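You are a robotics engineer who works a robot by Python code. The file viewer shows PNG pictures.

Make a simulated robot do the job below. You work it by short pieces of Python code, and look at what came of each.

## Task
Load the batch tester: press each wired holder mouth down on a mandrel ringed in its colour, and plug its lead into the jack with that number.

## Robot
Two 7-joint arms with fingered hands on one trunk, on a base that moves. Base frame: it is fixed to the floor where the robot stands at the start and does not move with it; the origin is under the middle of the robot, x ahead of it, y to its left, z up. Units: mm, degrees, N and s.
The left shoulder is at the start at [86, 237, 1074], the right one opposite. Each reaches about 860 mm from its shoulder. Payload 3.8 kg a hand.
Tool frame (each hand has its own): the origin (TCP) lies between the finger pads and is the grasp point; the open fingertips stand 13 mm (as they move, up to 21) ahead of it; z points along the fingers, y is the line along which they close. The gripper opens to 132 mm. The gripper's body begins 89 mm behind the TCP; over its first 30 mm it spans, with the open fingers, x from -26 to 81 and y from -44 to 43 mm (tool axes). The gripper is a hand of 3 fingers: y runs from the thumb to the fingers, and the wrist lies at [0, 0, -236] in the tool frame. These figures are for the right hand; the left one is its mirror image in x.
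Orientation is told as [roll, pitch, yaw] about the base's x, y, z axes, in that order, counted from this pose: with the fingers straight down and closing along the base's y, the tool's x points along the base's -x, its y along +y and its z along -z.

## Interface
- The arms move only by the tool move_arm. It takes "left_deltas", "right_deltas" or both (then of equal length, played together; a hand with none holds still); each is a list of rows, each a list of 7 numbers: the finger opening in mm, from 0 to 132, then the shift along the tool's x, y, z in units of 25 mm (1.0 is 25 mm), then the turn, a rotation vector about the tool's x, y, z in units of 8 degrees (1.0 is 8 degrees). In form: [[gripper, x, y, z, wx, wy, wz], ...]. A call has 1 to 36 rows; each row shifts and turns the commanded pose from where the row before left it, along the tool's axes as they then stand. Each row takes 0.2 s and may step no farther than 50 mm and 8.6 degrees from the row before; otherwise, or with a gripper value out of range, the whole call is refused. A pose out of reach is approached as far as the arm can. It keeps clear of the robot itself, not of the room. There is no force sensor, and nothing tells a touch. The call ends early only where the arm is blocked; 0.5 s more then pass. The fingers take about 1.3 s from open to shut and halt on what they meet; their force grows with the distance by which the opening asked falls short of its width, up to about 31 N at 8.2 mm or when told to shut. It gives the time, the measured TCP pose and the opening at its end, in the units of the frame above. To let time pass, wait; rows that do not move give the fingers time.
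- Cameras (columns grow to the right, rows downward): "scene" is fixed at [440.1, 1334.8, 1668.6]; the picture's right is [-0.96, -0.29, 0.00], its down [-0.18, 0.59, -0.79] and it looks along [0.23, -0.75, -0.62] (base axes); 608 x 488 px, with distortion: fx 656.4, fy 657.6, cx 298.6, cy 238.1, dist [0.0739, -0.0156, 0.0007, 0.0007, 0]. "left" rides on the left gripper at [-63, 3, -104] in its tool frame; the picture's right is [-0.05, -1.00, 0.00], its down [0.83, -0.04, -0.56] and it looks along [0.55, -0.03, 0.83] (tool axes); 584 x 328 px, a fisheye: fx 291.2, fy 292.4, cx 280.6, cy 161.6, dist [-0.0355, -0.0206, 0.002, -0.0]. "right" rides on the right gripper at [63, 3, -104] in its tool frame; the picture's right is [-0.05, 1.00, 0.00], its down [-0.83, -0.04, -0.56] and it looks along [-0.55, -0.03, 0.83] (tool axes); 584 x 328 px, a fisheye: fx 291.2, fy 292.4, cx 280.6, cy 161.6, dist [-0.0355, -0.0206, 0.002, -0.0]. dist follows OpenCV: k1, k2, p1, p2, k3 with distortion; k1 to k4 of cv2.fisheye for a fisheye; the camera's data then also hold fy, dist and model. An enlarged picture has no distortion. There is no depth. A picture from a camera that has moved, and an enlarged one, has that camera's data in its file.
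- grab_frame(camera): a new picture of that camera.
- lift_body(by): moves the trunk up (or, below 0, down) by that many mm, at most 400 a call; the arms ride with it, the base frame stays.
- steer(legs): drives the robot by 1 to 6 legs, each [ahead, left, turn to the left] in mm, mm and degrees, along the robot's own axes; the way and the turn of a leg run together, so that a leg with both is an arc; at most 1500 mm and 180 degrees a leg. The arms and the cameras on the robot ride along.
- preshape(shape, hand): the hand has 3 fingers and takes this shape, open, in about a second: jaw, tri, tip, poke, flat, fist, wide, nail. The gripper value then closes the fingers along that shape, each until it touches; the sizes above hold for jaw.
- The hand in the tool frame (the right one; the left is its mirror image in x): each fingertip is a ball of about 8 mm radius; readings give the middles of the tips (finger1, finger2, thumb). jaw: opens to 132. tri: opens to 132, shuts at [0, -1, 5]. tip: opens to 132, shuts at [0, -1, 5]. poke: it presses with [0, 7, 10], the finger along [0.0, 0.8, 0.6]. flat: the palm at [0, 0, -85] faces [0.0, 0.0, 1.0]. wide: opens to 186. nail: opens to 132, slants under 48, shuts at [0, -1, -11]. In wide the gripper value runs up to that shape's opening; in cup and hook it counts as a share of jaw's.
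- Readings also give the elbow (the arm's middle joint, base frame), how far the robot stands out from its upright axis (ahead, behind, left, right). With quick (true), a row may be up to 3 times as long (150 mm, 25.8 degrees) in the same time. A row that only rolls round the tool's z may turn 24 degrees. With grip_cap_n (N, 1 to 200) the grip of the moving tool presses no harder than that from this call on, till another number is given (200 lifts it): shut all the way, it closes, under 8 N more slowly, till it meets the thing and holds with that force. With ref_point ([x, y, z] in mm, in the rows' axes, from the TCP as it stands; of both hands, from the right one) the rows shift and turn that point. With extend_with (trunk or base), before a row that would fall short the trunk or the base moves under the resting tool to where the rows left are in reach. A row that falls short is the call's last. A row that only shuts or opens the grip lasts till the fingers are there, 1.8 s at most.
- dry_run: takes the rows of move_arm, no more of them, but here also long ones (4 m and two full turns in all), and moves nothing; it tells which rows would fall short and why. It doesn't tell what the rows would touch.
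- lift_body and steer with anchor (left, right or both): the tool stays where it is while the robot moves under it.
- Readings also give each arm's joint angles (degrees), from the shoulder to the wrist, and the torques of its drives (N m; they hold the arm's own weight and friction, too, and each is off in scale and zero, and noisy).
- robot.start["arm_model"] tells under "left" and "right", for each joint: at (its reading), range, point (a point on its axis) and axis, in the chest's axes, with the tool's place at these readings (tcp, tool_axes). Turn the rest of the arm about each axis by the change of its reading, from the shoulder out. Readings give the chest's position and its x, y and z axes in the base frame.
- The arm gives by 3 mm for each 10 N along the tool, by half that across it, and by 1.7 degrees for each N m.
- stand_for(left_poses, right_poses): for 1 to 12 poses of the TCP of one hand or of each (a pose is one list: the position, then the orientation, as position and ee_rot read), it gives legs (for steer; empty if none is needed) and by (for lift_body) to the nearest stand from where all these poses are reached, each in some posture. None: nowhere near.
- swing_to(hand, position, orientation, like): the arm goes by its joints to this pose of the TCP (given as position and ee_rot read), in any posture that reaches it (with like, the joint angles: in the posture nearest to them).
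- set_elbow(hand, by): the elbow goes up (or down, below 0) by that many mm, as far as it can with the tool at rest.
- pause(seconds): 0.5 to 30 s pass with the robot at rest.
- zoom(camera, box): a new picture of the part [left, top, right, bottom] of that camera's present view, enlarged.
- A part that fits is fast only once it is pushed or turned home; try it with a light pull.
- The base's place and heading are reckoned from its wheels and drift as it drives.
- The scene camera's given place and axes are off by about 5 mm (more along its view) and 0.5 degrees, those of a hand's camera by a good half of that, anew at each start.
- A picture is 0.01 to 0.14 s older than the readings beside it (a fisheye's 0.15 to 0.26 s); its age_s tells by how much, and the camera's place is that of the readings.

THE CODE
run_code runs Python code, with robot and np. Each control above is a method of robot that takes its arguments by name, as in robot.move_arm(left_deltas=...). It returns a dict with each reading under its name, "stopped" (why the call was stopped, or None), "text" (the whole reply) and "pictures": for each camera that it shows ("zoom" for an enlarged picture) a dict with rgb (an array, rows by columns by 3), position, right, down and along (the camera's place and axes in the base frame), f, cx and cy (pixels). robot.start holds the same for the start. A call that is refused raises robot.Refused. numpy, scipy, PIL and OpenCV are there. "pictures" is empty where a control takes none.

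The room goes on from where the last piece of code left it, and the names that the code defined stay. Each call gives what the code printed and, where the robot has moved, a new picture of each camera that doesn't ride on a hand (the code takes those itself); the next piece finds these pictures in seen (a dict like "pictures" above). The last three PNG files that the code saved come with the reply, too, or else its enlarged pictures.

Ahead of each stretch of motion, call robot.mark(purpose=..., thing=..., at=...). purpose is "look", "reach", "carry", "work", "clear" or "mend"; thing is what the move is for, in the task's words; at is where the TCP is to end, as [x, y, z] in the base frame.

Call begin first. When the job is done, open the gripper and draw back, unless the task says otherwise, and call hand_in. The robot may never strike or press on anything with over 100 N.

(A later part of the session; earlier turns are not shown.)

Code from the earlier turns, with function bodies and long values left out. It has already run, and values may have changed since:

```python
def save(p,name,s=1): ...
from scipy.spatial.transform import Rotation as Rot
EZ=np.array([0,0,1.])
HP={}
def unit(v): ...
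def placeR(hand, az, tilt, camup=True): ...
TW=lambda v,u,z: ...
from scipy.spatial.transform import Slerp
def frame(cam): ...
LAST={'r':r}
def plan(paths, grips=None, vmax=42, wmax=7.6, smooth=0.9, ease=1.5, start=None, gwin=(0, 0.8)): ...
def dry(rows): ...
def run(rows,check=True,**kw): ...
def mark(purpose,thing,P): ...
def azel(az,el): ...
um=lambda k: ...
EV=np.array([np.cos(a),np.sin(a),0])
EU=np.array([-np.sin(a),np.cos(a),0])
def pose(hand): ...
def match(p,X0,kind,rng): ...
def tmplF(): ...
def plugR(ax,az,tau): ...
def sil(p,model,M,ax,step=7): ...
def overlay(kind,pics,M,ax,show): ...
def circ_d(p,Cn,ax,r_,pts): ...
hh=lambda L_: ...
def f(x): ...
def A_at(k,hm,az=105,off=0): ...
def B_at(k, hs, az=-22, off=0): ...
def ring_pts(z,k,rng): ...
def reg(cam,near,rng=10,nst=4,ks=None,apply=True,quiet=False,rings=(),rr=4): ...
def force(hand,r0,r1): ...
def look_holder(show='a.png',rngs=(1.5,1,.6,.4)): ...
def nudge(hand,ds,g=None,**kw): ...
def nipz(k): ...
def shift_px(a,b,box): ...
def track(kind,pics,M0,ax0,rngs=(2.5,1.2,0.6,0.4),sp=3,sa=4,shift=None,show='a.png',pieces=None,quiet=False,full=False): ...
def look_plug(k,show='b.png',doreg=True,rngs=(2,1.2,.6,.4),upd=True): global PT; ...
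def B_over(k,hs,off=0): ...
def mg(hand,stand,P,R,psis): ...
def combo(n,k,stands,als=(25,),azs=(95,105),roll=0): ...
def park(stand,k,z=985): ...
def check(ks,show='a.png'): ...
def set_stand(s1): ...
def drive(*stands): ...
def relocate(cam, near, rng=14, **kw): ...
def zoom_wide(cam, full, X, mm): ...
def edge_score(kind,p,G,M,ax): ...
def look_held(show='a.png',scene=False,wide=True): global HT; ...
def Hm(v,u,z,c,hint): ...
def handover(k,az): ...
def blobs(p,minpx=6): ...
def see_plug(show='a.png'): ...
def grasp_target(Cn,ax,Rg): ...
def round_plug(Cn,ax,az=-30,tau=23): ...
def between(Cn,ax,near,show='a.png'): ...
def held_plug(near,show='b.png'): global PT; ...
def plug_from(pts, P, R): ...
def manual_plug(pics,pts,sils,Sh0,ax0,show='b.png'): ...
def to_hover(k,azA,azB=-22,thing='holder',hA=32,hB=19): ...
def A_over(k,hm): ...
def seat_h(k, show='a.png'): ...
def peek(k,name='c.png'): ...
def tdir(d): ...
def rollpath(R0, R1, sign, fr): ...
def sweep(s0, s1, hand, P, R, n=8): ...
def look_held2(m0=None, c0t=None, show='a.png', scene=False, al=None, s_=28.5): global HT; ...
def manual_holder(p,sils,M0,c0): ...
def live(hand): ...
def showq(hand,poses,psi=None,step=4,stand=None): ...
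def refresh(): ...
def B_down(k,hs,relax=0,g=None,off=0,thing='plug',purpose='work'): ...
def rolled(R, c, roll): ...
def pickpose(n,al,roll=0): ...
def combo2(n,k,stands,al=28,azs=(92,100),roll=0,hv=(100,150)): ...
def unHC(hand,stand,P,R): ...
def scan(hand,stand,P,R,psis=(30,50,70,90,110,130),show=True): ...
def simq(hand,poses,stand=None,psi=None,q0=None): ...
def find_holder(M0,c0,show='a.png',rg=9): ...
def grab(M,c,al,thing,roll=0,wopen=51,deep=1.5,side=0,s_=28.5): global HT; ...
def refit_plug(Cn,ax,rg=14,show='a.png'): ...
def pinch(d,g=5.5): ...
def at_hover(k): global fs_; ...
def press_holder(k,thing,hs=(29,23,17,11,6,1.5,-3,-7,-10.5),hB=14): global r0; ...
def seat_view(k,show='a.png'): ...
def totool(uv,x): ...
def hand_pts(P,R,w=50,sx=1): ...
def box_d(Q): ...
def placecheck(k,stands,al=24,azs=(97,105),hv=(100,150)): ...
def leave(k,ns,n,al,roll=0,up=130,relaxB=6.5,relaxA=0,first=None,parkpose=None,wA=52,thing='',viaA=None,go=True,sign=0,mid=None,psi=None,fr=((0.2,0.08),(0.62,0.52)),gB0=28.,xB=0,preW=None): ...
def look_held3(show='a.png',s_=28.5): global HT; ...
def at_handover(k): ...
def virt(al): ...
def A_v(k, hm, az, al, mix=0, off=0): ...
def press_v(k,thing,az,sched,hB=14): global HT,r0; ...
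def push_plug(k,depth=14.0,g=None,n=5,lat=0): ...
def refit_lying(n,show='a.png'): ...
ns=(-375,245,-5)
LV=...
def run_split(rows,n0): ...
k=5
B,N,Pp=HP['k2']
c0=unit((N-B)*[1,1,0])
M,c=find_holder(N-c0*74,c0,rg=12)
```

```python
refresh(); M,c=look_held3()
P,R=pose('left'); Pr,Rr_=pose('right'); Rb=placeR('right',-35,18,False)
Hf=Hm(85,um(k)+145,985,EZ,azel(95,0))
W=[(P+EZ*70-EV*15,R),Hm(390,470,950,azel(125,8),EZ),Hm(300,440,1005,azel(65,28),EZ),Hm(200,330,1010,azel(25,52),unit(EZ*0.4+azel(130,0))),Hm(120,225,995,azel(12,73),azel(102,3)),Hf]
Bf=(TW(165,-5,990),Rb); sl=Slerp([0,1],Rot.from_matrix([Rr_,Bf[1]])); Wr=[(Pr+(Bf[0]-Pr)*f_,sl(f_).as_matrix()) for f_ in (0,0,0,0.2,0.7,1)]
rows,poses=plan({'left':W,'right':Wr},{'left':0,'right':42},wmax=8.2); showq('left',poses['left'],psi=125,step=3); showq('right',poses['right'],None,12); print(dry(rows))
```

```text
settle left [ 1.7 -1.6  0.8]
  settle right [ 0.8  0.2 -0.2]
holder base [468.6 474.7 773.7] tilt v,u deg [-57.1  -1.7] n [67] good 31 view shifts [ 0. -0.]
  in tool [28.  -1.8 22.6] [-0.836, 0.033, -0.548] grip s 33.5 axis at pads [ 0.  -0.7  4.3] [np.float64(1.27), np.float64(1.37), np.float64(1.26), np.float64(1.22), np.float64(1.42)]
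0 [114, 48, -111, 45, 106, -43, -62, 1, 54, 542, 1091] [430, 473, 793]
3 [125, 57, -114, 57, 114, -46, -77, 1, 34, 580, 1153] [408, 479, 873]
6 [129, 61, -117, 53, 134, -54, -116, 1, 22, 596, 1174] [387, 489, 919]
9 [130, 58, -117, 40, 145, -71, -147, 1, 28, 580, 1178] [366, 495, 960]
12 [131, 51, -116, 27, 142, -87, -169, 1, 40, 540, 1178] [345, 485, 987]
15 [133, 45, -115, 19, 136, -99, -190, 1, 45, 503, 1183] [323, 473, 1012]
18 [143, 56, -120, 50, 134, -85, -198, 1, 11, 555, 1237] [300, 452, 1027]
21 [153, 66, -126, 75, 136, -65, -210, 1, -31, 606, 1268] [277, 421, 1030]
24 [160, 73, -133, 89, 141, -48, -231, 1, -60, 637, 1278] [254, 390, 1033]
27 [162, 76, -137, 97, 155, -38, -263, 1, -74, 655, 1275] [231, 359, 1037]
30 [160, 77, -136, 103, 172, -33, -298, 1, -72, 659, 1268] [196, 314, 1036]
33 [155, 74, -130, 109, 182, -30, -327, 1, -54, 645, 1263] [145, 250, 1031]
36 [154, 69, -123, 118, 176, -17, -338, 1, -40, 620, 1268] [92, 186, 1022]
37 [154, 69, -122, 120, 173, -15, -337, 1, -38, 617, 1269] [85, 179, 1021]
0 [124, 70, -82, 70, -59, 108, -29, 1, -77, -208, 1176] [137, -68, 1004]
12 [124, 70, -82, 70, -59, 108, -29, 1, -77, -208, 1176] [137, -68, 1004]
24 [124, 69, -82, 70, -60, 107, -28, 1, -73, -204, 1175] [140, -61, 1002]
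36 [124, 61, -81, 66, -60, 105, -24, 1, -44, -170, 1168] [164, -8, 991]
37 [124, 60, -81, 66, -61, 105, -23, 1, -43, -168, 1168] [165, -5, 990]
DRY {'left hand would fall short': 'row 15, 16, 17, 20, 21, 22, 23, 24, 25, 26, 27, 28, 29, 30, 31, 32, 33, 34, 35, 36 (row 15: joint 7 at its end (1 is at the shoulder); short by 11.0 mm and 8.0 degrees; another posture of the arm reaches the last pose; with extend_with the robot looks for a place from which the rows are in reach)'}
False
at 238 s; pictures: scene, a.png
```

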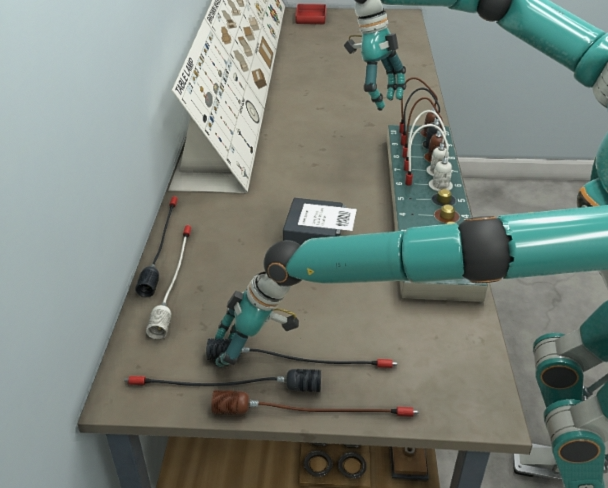

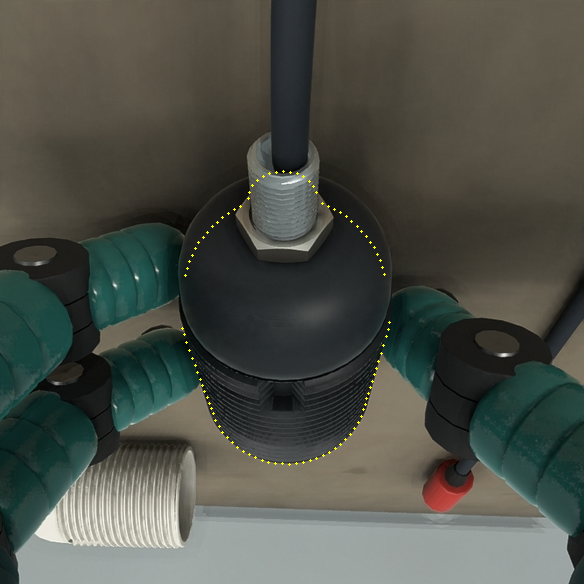

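```python
HT={'m':np.array([24.5,-1.5,19.5]),'c':unit([-0.87,0.02,-0.49])}; M,c=look_held(wide=False)
Hf=Hm(85,um(k)+145,985,EZ,azel(95,0))
W=[(P+EZ*70-EV*15,R),Hm(365,440,995,azel(-140,32),unit(EZ+azel(10,0)*0.5)),Hm(250,350,1012,azel(-75,52),azel(55,25)),Hm(140,240,1002,azel(-10,58),azel(95,3)),Hf]
Wr=[(Pr+(Bf[0]-Pr)*f_,sl(f_).as_matrix()) for f_ in (0,0,0.2,0.7,1)]
rows,poses=plan({'left':W,'right':Wr},{'left':0,'right':42},vmax=38); showq('left',poses['left'],psi=110,step=3); print(dry(rows))
```

```text
holder base [463.7 474.7 775.6] tilt v,u deg [-57.3  -1.8] n [117] good 93 view shifts [ 0. -0.]
  in tool [24.6 -1.7 18.6] [-0.868, 0.034, -0.496] [1.58, 1.58, 1.58, 1.53, 1.55, 1.57, 1.55]
0 [108, 49, -93, 45, 92, -49, -61, 1, 51, 552, 1069] [430, 473, 792]
3 [119, 50, -96, 47, 96, -66, -54, 1, 50, 545, 1128] [403, 463, 884]
6 [125, 11, -109, 12, 114, -98, -80, 0, 52, 403, 1128] [371, 439, 961]
9 [88, -40, -163, 46, 63, -146, -1251, 0, -240, 257, 830] [336, 411, 1016]
12 [202, 100, -164, 142, 9, 2, -2370, 0, -182, 749, 1229] [298, 374, 1027]
15 [172, 99, -141, 143, 7, 362, -3083, 0, -157, 748, 1212] [258, 335, 1036]
18 [128, 50, -97, 46, -20, 1177, -3029, 1, 43, 532, 1173] [208, 289, 1033]
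21 [130, 68, -99, 87, -15, 1139, -3017, 1, 2, 623, 1191] [156, 241, 1028]
24 [133, 74, -99, 113, -27, 1109, -3016, 1, -19, 649, 1200] [106, 197, 1019]
26 [132, 74, -98, 121, -46, 1098, -3005, 1, -20, 650, 1200] [85, 179, 1016]
DRY {'left hand would fall short': 'row 6, 7, 8, 9, 10, 11, 12, 13, 14 (row 6: the arm is stretched; short by 6.0 mm and 2.0 degrees; another posture of the arm reaches the last pose; with extend_with the robot looks for a place from which the rows are in reach)'}
False
at 238 s; pictures: scene, a.png
```

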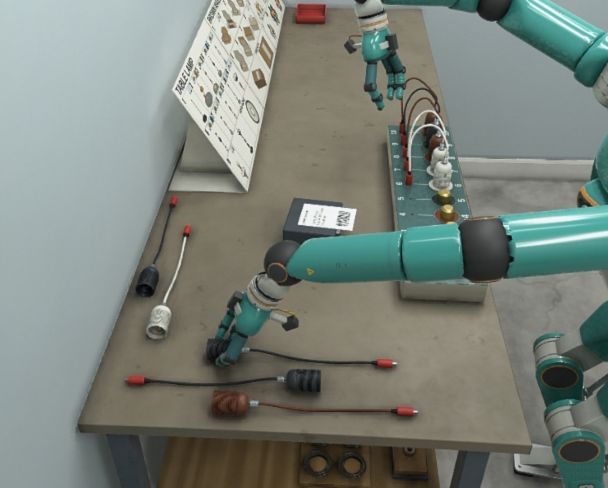

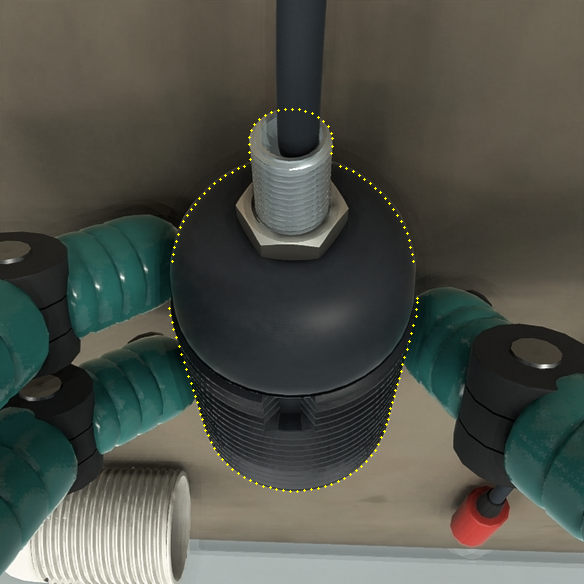

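```python
W=[(P+EZ*105-EV*25,R),Hm(325,430,990,azel(-135,15),EZ),Hm(215,340,1020,azel(-72,40),unit(EZ*0.7+azel(75,0))),Hm(132,238,1002,azel(-10,60),azel(97,3)),Hf]
rows,poses=plan({'left':W,'right':Wr},{'left':0,'right':42},vmax=38); showq('left',poses['left'],psi=110,step=3); print(dry(rows))
```

```text
0 [108, 49, -93, 45, 91, -49, -61, 1, 51, 553, 1069] [430, 473, 792]
3 [119, 58, -96, 61, 90, -59, -48, 1, 37, 583, 1137] [400, 467, 889]
6 [129, 56, -97, 64, 93, -76, -25, 1, 34, 562, 1179] [350, 437, 951]
9 [134, 50, -97, 57, 102, -93, -7, 1, 34, 524, 1204] [303, 405, 1001]
12 [135, 42, -96, 42, 114, -104, 5, 1, 40, 482, 1202] [271, 372, 1019]
15 [135, 39, -96, 32, 128, -111, 20, 1, 42, 463, 1197] [240, 338, 1034]
18 [135, 51, -98, 53, 146, -97, 42, 1, 33, 529, 1205] [205, 300, 1039]
21 [133, 66, -99, 82, 159, -67, 49, 1, 5, 610, 1202] [164, 257, 1032]
24 [133, 73, -100, 106, 158, -38, 45, 1, -18, 647, 1201] [120, 213, 1023]
27 [132, 74, -98, 121, 134, -18, 55, 1, -20, 650, 1200] [85, 179, 1016]
27 [132, 74, -98, 121, 134, -18, 55, 1, -20, 650, 1200] [85, 179, 1016]
True
at 238 s; pictures: scene
```

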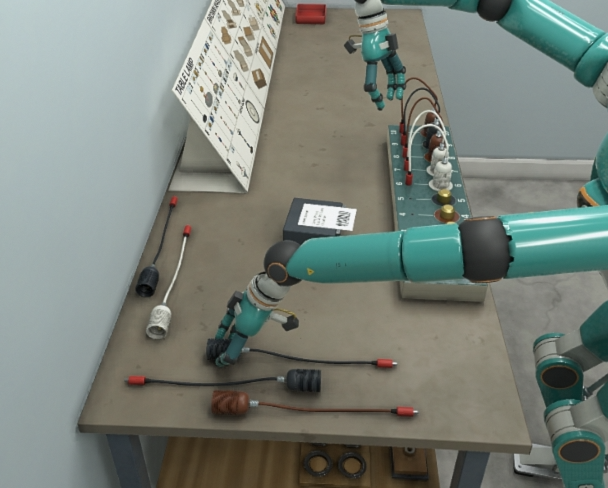

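```python
W=[(P+EZ*105-EV*25,R),Hm(315,432,990,azel(-135,14),unit(EZ+azel(135,0)*0.2)),Hm(200,340,1020,azel(-70,38),unit(EZ*0.6+azel(98,0))),Hm(128,238,1002,azel(-8,58),azel(100,3)),Hf]
rows,poses=plan({'left':W,'right':Wr},{'left':0,'right':42},vmax=38); showq('left',poses['left'],psi=105,step=3)
if dry(rows): mark('carry','black holder for station 5',Hf[0]); r=run(rows)
```

```text
0 [106, 49, -88, 45, 87, -51, -61, 1, 50, 556, 1061] [430, 473, 792]
3 [116, 59, -90, 62, 86, -60, -49, 1, 35, 592, 1124] [400, 468, 887]
6 [124, 62, -91, 73, 88, -72, -21, 1, 24, 597, 1166] [350, 441, 945]
9 [132, 61, -91, 77, 94, -82, 4, 1, 16, 588, 1200] [299, 412, 995]
12 [135, 57, -91, 71, 104, -91, 22, 1, 21, 563, 1212] [266, 381, 1015]
15 [136, 54, -91, 66, 115, -95, 41, 1, 24, 546, 1217] [235, 348, 1029]
18 [137, 56, -91, 68, 128, -92, 58, 1, 20, 555, 1219] [205, 315, 1039]
21 [133, 65, -92, 81, 143, -74, 62, 1, 7, 604, 1206] [174, 276, 1034]
24 [127, 72, -92, 96, 155, -52, 57, 1, -8, 644, 1183] [141, 237, 1028]
27 [126, 75, -90, 115, 140, -30, 56, 1, -17, 657, 1181] [102, 196, 1019]
29 [125, 74, -89, 121, 124, -21, 64, 1, -15, 656, 1178] [85, 179, 1016]
rows 30
t 244.9 stopped None stand [-371.4  244.1   -5.2] trunk [-381.0, 101.0]
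  left [  83.3  178.6 1010.8] w 32.1 q [123.  74. -88. 120. 123. -22.  65.] swivel 104 elbow [ -15.  655. 1173.]
  right [163.   -5.4 991.2] w 41.7 q [125.  60. -84.  64. -59. 104. -25.] swivel 99 elbow [ -49. -163. 1176.]
at 245 s; pictures: scene
```

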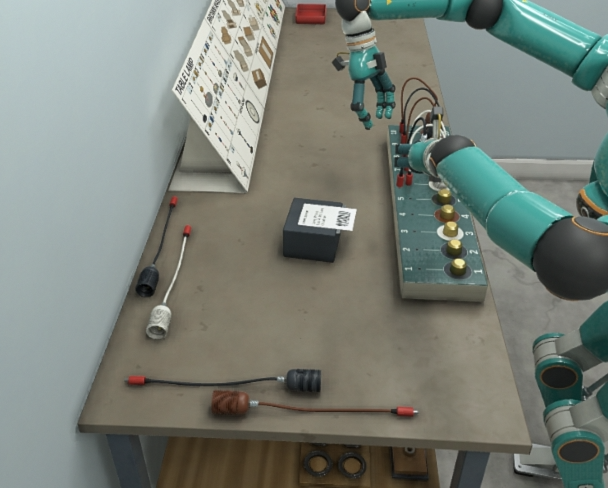

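```python
def at_handover(k):
    refresh(); relocate('right',um(k)); reg('right',um(k),rng=5); look_held(show='c.png')
    Cn,ax=see_plug(); return Cn,ax
Cn,ax=at_handover(5)
```

```text
settle left [1.5 1.  1.5]
  settle right [-0.8  0.4 -1.4]
right marks J5 N5 F5 N4 F4 F3 F7 rings [] shift(v,u,z) [ 2.2  0.5 -0.3] total rot [-0.28, 0.12, 0.34] rms 0.04
  stand [-369.3  244.5   -5.2]
right marks J5 N5 F5 N4 F4 F3 F7 rings [] shift(v,u,z) [ 0.2  0.1 -0.3] total rot [-0.3, 0.14, 0.32] rms 0.04
holder base [ 86.6 176.7 982.3] tilt v,u deg [-1.1  1.8] n [112] good 97 view shifts [-0. -0.]
  in tool [24.2 -1.6 18. ] [-0.848, 0.017, -0.53] [1.85, 1.83, 1.31, 1.83, 1.39, 1.33, 1.84]
plug base [111.8  87.5 876. ] tilt v,u deg [-1.6  6.1] n [62, 73] good 112 view shifts [-0.   0.   0.   0.1]
  cost 1.1 plug centre [111.4  88.9 889. ] from mouth [ 24.8 -87.8 -93.3] az -74
at 247 s; pictures: c.png, a.png
```

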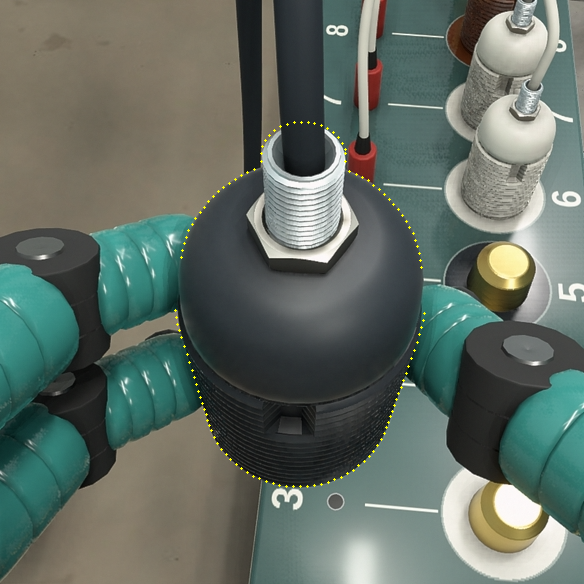

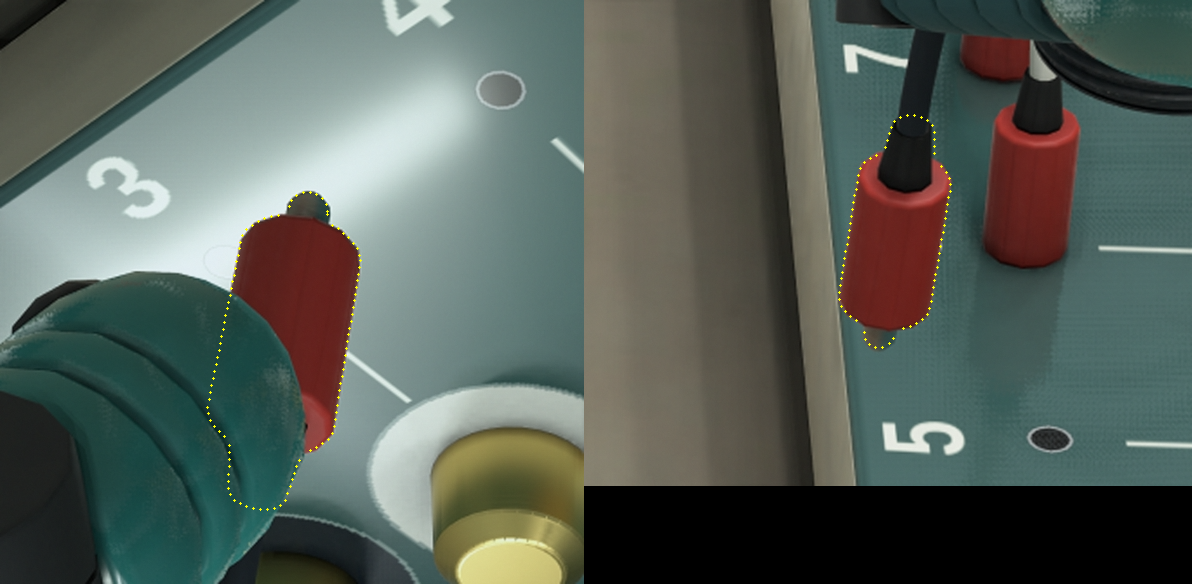

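```python
SG=16.6; r=round_plug(Cn,ax,az=-58,tau=21)
```

```text
rows 7
t 248.5 stopped None stand [-369.3  244.5   -5.2] trunk [-381.0, 101.0]
  left [  85.4  179.1 1010.8] w 32.1 q [123.  74. -88. 120. 123. -22.  65.] swivel 104 elbow [ -13.  655. 1173.]
  right [115.3  89.1 894.1] w 40.8 q [120.  62. -87.  93. -63.  80.  18.] swivel 103 elbow [ -46. -182. 1151.]
at 248 s; pictures: scene
```

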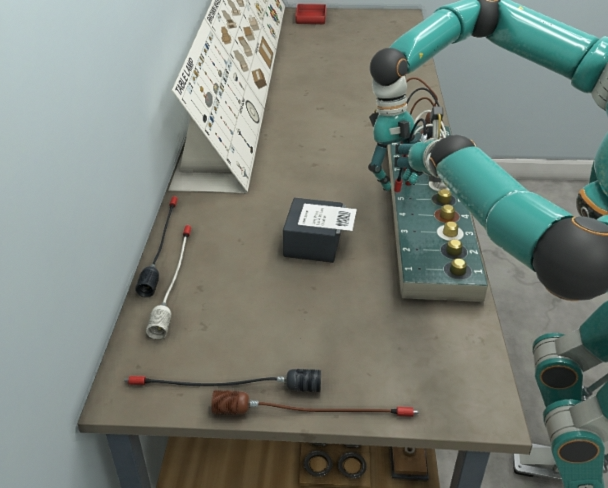

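```python
refresh(); Cn,ax,d=between(Cn,ax,um(k)+60)
```

```text
settle left [1.6 1.  1.5]
  settle right [-0.7  0.1  0.5]
right marks J4 N4 F4 J5 N5 F5 F3 J2 N2 F2 rings [] shift(v,u,z) [-0.3 -0.1  1.8] total rot [-0.28, -0.03, 0.39] rms 0.07
plug base [112.8  92.2 873.8] tilt v,u deg [-1.9  5.2] n [109, 75] good 146 view shifts [ 0.   0.  -0.   0.1]
  centre [112.4  93.4 886.9] tool axis [-0.35, 0.01, -0.94] shift needed [-3.4 -2.7  3.4]
at 248 s; pictures: a.png
```

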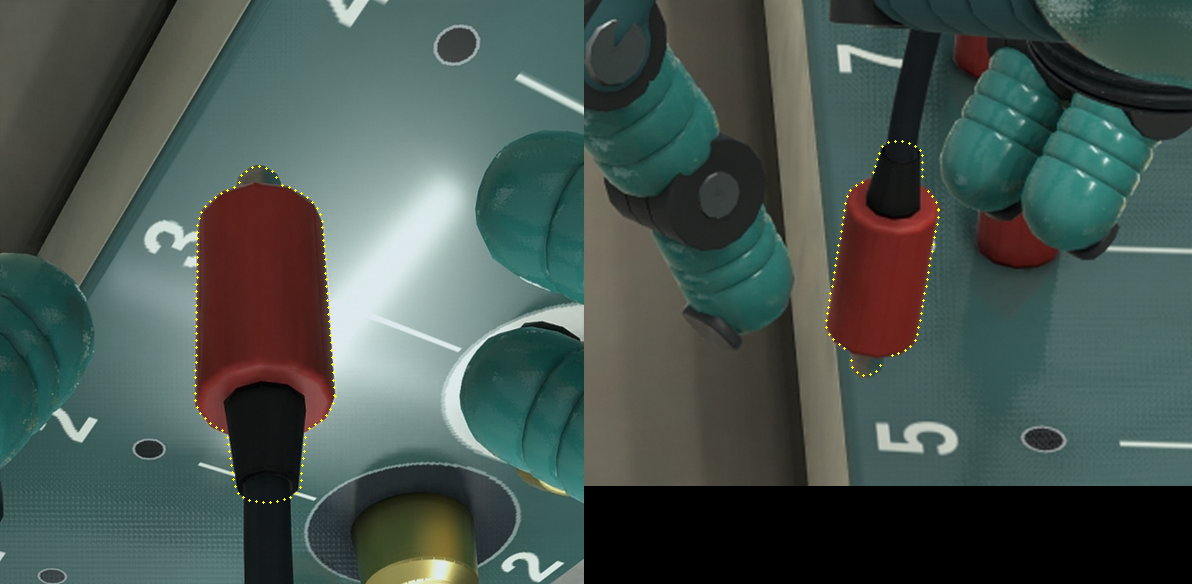

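```python
r=pinch(d)
```

```text
rows 4
t 250.8 stopped None stand [-369.3  244.5   -5.2] trunk [-381.0, 101.0]
  left [  85.5  179.1 1010.7] w 32.1 q [123.  74. -88. 120. 123. -22.  65.] swivel 104 elbow [ -13.  655. 1173.]
  right [115.9  93.6 893.4] w 11.6 q [120.  61. -87.  93. -63.  80.  18.] swivel 103 elbow [ -49. -179. 1154.]
[[11.6, 10.0, 4.6], [-11.7, 12.1, 3.5], [0.5, -9.7, 2.1]]
at 251 s; pictures: scene
```

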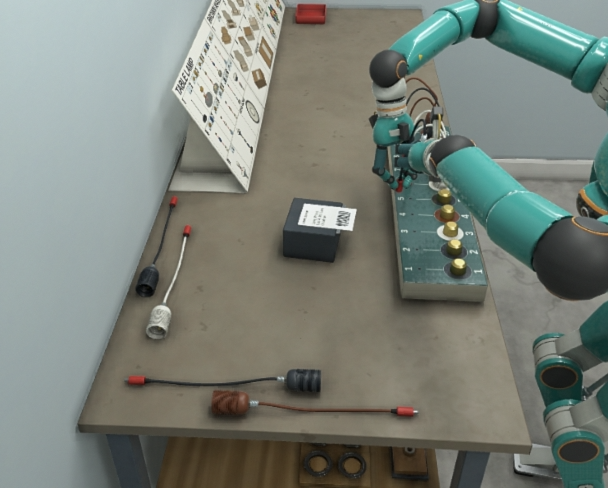

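```python
refresh(); held_plug(um(k)+60)
def hover_plan(k,azA,azB=-24,hA=32,hB=21,al=None):
    if al: WA=[A_v(k,82,azA,al,off=EU*18),A_v(k,hA,azA,al,off=EU*2)]
    else: WA=[A_at(k,80,azA,off=EU*20),A_at(k,hA,azA,off=EU*3)]
    W={'left':WA,'right':[B_at(k,42,azB,off=EU*12+EV*6),B_at(k,hB,azB)]}
    rows,poses=plan(W,vmax=27); showq('left',poses['left'],step=3); showq('right',poses['right'],step=20); print(dry(rows)); return rows,W['left'][-1][0]
rows,Pe=hover_plan(5,96)
```

```text
settle left [1.5 1.1 1.6]
  settle right [0.6 0.4 0. ]
plug base [109.8  92.5 872.7] tilt v,u deg [-1.2  1.4] n [76, 56] good 101 view shifts [-0.  -0.  -0.  -0.3]
  in tool [ 4.1  4.1 20. ] [-0.288, 0.036, -0.957] [102, 82, 102] tips above shoulder [12.8 20.6 17.7]
0 [123, 73, -87, 122, 118, -22, 70, 1, -8, 654, 1171] [83, 174, 1008]
3 [121, 64, -87, 126, 79, -20, 109, 1, 23, 611, 1153] [49, 124, 972]
6 [119, 52, -89, 126, 48, -25, 140, 1, 49, 552, 1133] [15, 73, 934]
9 [116, 42, -94, 122, 30, -27, 154, 1, 62, 506, 1100] [1, 38, 879]
10 [115, 41, -94, 121, 28, -27, 155, 1, 62, 502, 1095] [1, 36, 872]
0 [120, 62, -87, 94, -63, 80, 17, 1, -43, -179, 1149] [113, 92, 892]
10 [114, 66, -86, 97, -67, 86, -17, 1, -56, -203, 1127] [78, 34, 851]
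True
at 251 s; pictures: scene, b.png
```

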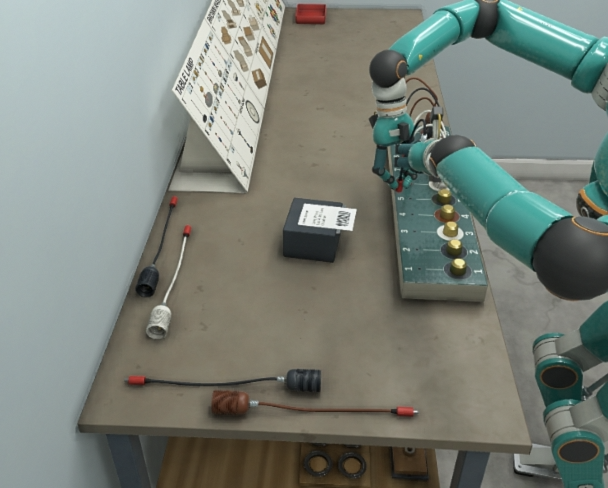

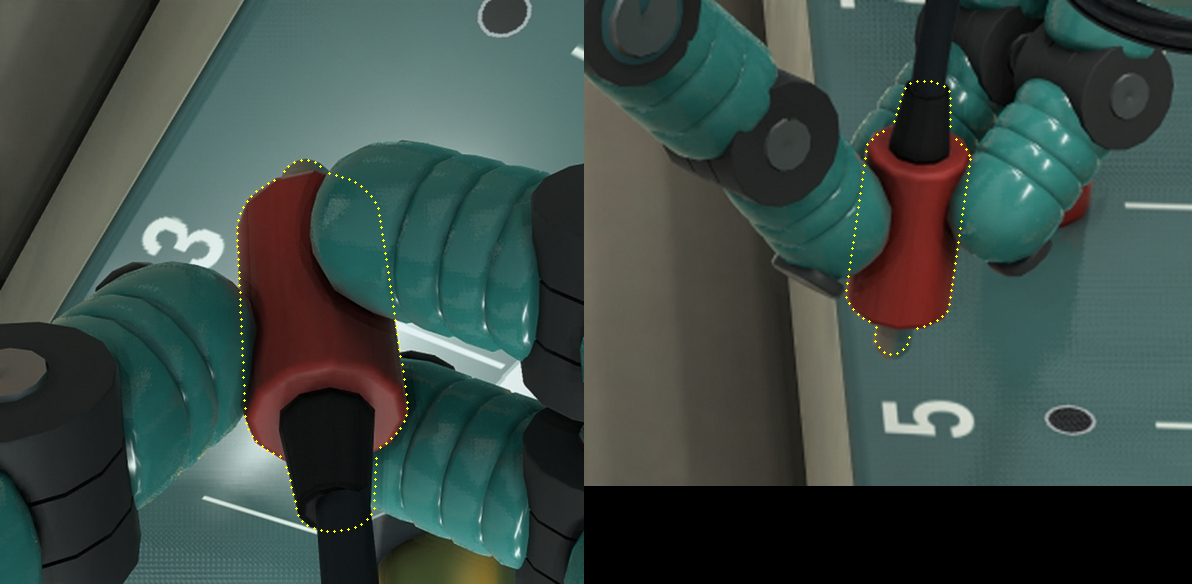

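```python
mark('carry','black holder and its plug to station 5',Pe); r=run(rows); print(r['right_fingertips'])
```

```text
rows 11
t 253.7 stopped None stand [-369.3  244.5   -5.2] trunk [-381.0, 101.0]
  left [ -0.6  35.4 870.3] w 30.8 q [ 149.   24. -132.  118.  142.   32.   69.] swivel 150 elbow [   2.  386. 1250.]
  right [ 77.3  32.5 853.5] w 9.4 q [113.  65. -86.  96. -67.  86. -18.] swivel 103 elbow [ -60. -203. 1129.]
[[11.6, 10.0, 4.6], [-12.0, 10.8, 5.0], [-0.4, -10.2, 2.0]]
at 254 s; pictures: scene
```

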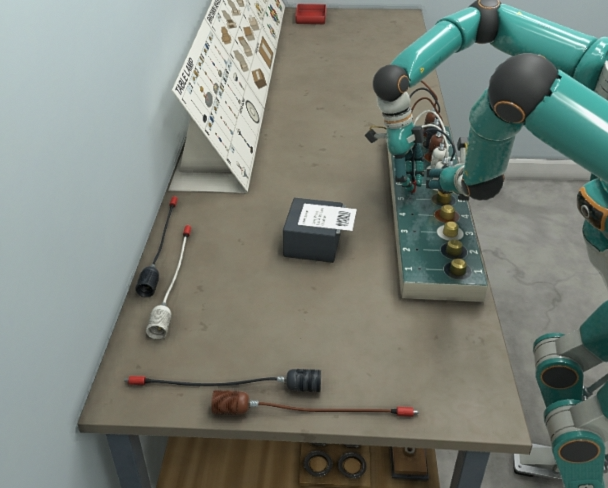

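```python
Sh,ax=at_hover(5)
```

```text
settle left [ 2.7 -0.4  1.4]
  settle right [-1.7  0.7 -0.6]
scene marks J5 N5 F5 J4 N4 F4 J3 N3 F3 rings [] shift(v,u,z) [ 0.6 -0.3 -0.3] total rot [0.07, 0.08, -0.02] rms 0.04
left marks F4 N6 N7 F7 N8 F8 rings [(5, 19, 0.22), (4, 35, 0.13), (3, 13, 0.28)] shift(v,u,z) [-1.2  0.2 -1.1] total rot [0.04, -0.03, 0.69] rms 0.07
holder base [ -0.   31.7 840.1] tilt v,u deg [-0.8  1.3] n [101, 68] good 126 view shifts [-0.   0.  -0.1 -0.6]
  in tool [23.8 -1.9 19.1] [-0.834, 0.004, -0.551] [1.37, 1.59, 1.6, 1.6, 1.61, 1.36, 1.25]
  MOUTH off [-0.   1.7 30.2]
right marks J5 J4 F6 N3 rings [] shift(v,u,z) [ 1.4  0.6 -1.9] total rot [-0.33, -0.05, 0.32] rms 0.03
plug base [ 71.5  30.7 829.5] tilt v,u deg [ 5.9 -2.2] n [68, 52] good 96 view shifts [ 0.   0.  -0.1  0. ]
  in tool [ 2.3  4.3 21.7] [-0.176, 0.031, -0.984] TIP off v,u,h [-3.43, 1.04, 10.97]
at 256 s; pictures: a.png, b.png
```

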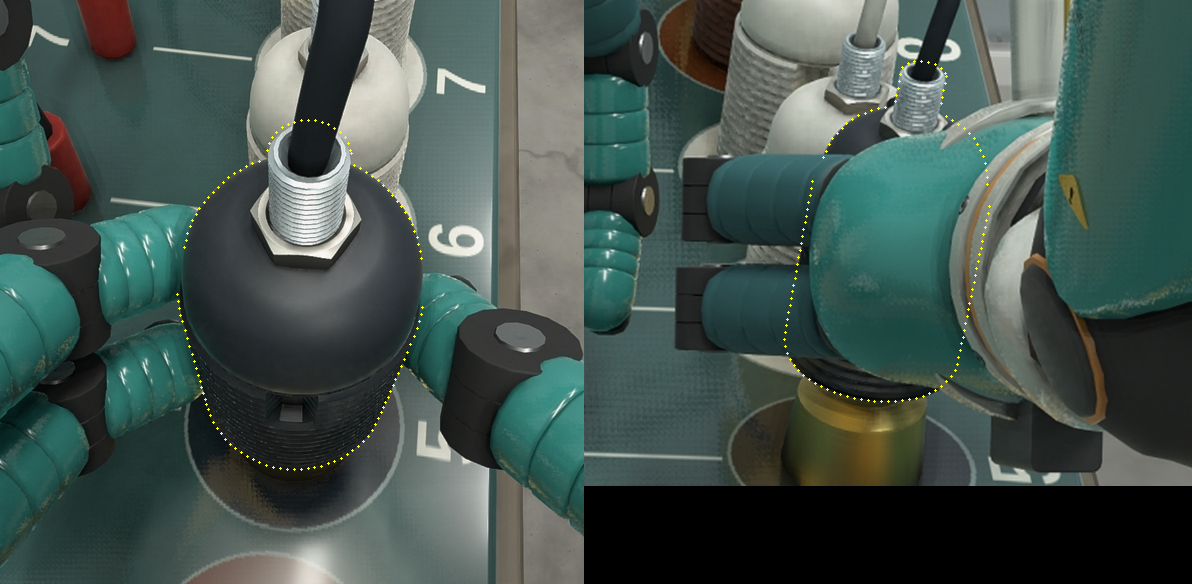

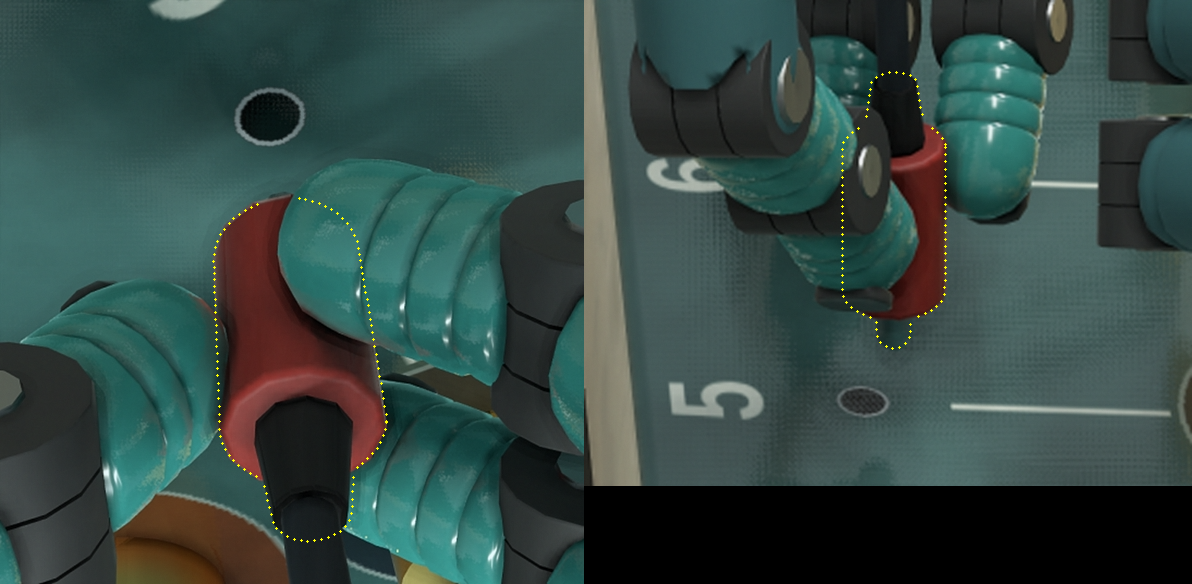

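```python
r=press_holder(5,'black holder on mandrel 5',hs=(24,17,11,6,1.5,-3,-7,-10.5,-11,-7,-3))
```

```text
rows 11
t 258.8 stopped None stand [-369.3  244.4   -5.2] trunk [-381.0, 101.0]
  left [ -0.7  31.8 837.9] w 31.1 q [ 145.   22. -133.  116.  142.   32.   68.] swivel 150 elbow [  10.  371. 1226.]
  right [ 77.4  33.2 844.7] w 5.9 q [113.  66. -86. 102. -73.  82. -13.] swivel 103 elbow [ -67. -206. 1133.]
  mouth by hand [-2.1 -1.2 -2.3] force [ 1.5  0.9 -3.6] seat height by scene -1.5
at 259 s; pictures: scene, a.png
```

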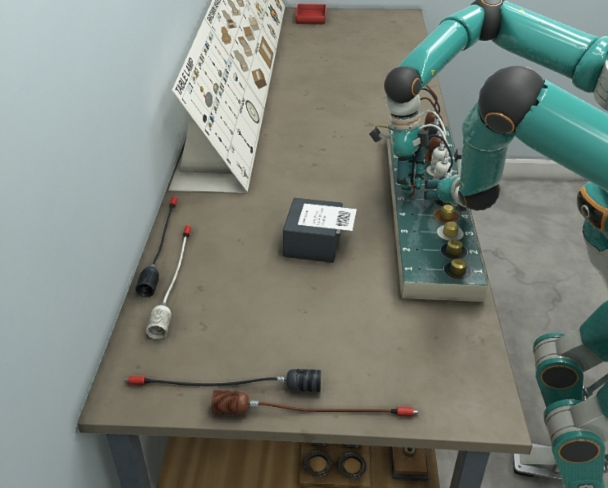

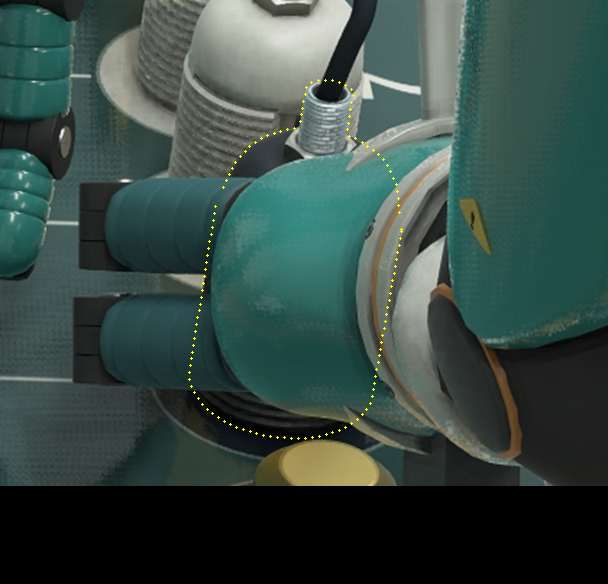

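```python
seat_view(5); Sh,ax=look_plug(k)
```

```text
settle left [ 1.7  1.  -0.2]
  settle right [ 0.9  1.8 -0.5]
left marks F4 N6 F6 N7 rings [(5, 11, 0.05), (4, 30, 0.12)] shift(v,u,z) [-0.4  0.7  0.8] total rot [-0.35, -0.45, 0.72] rms 0.09
holder base [  0.1  29.2 809.2] tilt v,u deg [-0.2  1.3] n [83, 68] good 91 view shifts [ 0.   0.  -0.2 -0.1]
  MOUTH off [ 0.1 -0.8 -0.7]
right marks J4 F6 F7 J2 N2 rings [] shift(v,u,z) [-1.3 -0.7  1.4] total rot [-0.21, -0.07, 0.28] rms 0.08
plug base [ 73.6  31.2 823.2] tilt v,u deg [ 2.8 -0.9] n [64, 54] good 97 view shifts [ 0.   0.  -0.2  0.1]
  in tool [ 2.1  3.9 22.5] [-0.129, 0.021, -0.991] TIP off v,u,h [-0.81, 1.28, 4.6]
at 259 s; pictures: a.png, b.png
```

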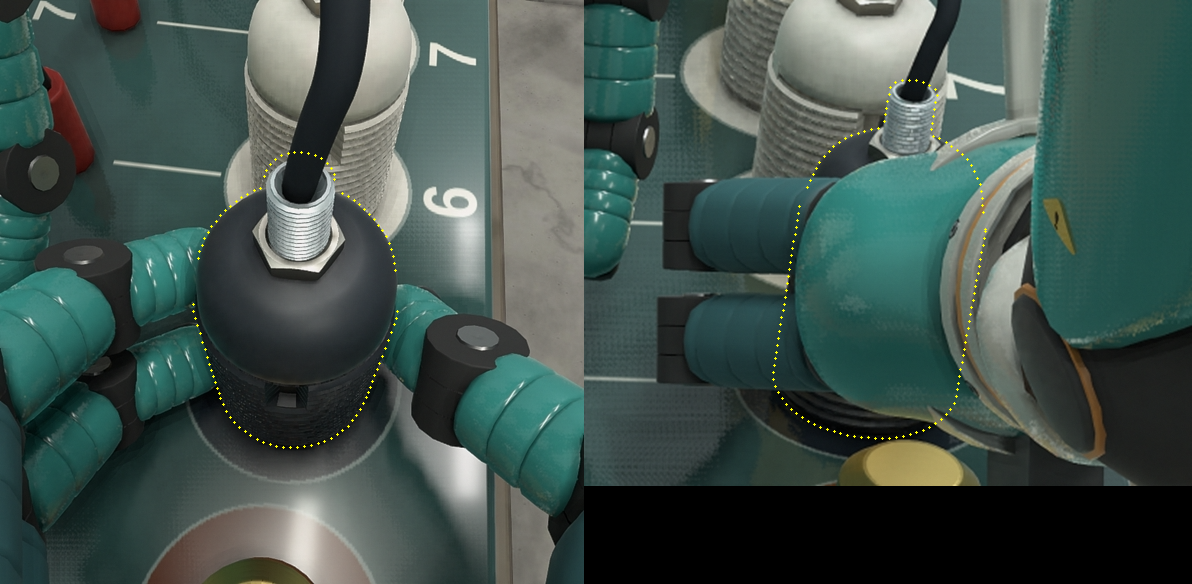

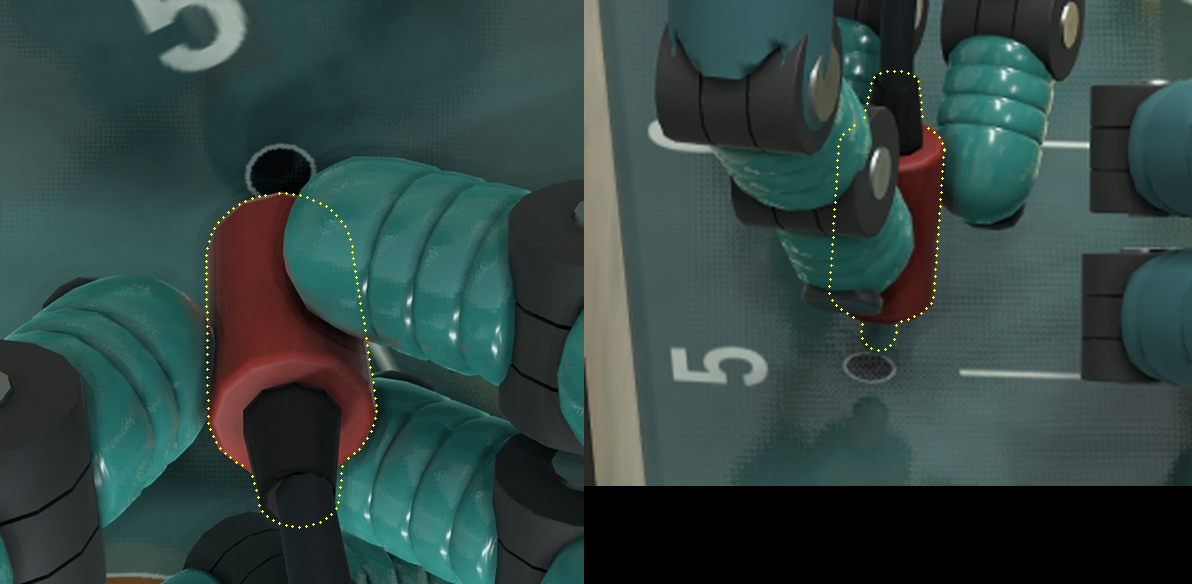

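```python
r0=LAST['r']; r=B_down(k,(11.5,8.5,5),thing='plug into jack 5',off=EV*0.2); print(force('right',r0,r)[0],r['right_fingertips']); peek(k)
```

```text
rows 3
t 259.7 stopped None stand [-369.3  244.5   -5.2] trunk [-381.0, 101.0]
  left [ -0.5  31.6 839.2] w 31.1 q [ 145.   22. -133.  116.  142.   32.   68.] swivel 150 elbow [  10.  371. 1226.]
  right [ 77.5  32.6 839.2] w 5.5 q [113.  67. -87. 105. -76.  80. -11.] swivel 103 elbow [ -70. -208. 1133.]
[ 0.6  1.2 -4.7] [[12.0, 11.3, 5.7], [-12.2, 11.8, 6.3], [-0.2, -12.0, 4.8]]
at 260 s; pictures: scene, c.png
```

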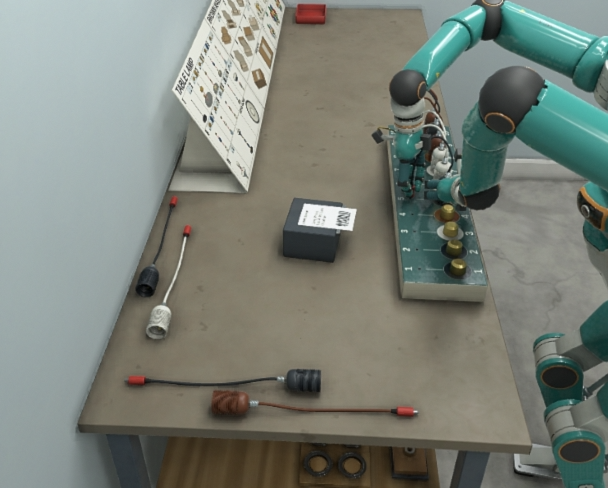

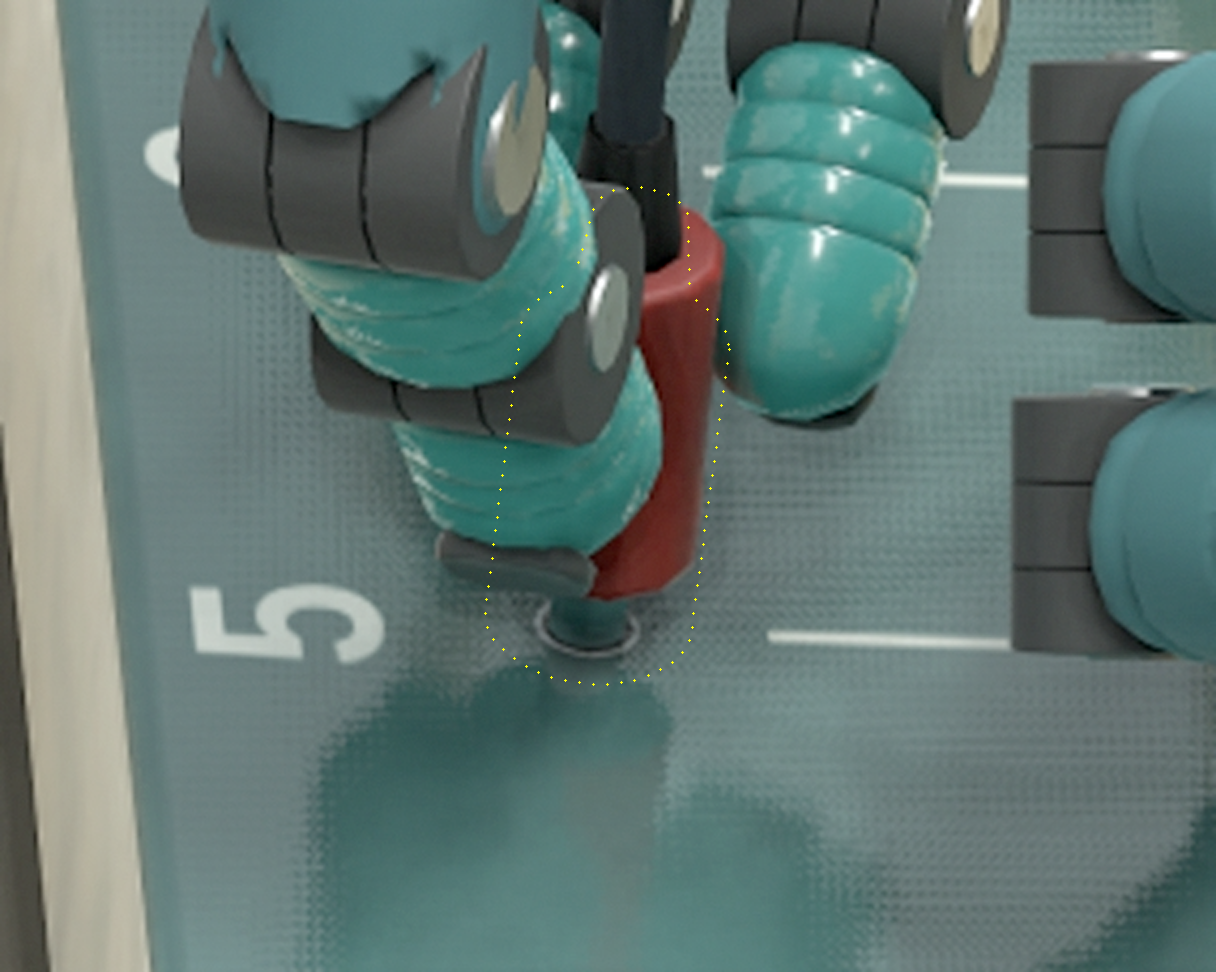

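```python
r=push_plug(5,depth=14.5,g=2.0)
```

```text
rows 6
t 261.4 stopped None stand [-369.3  244.5   -5.2] trunk [-381.0, 101.0]
  left [ -0.6  31.6 839.2] w 31.1 q [ 145.   22. -133.  115.  142.   32.   68.] swivel 150 elbow [  10.  371. 1226.]
  right [ 76.7  32.8 830.9] w 4.8 q [112.  66. -87. 104. -77.  80. -11.] swivel 104 elbow [ -67. -206. 1128.]
force [  2.4   2.  -12.7] [[12.1, 8.9, 4.1], [-11.9, 10.6, 4.8], [-0.6, -8.8, 2.8]]
at 261 s; pictures: scene, c.png
```

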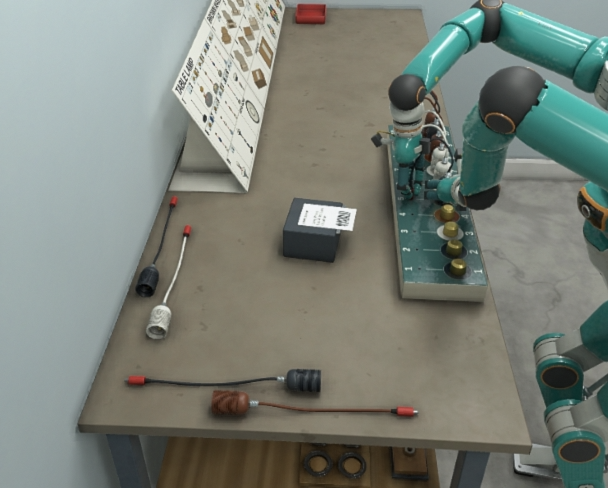

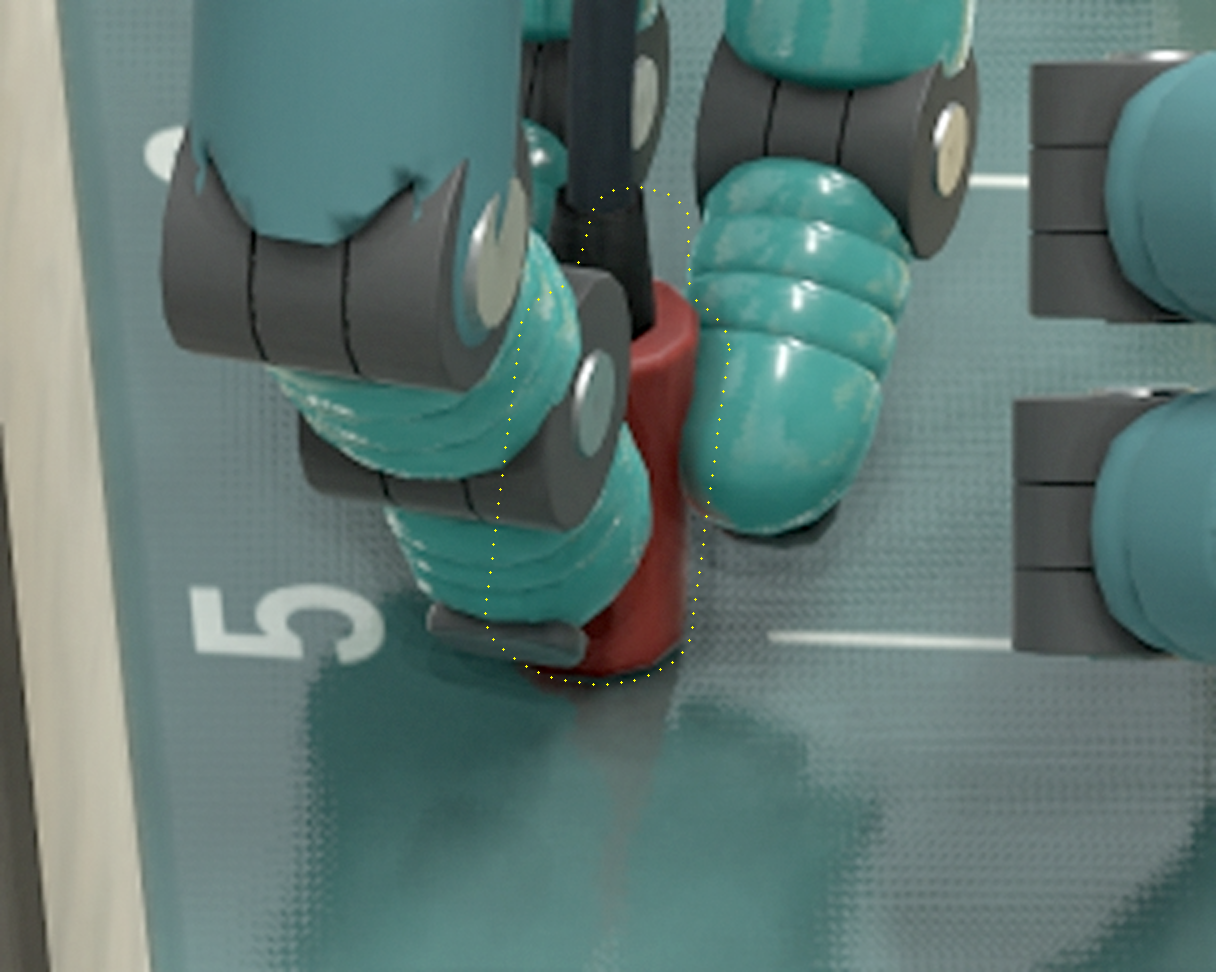

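```python
r=nudge('right',[-EV*2-EU*0.9-EZ*0.5]*2); print(force('right',r0,r)[0]); peek(k)
```

```text
rows 2
t 262.1 stopped None stand [-369.2  244.5   -5.2] trunk [-381.0, 101.0]
  left [ -0.5  31.6 839.2] w 31.1 q [ 145.   22. -133.  116.  142.   32.   68.] swivel 150 elbow [  10.  371. 1226.]
  right [ 77.5  32.8 830.2] w 4.7 q [112.  67. -87. 105. -78.  79. -11.] swivel 104 elbow [ -71. -209. 1127.]
[-8.1  0.5 -9.2]
at 262 s; pictures: scene, c.png
```

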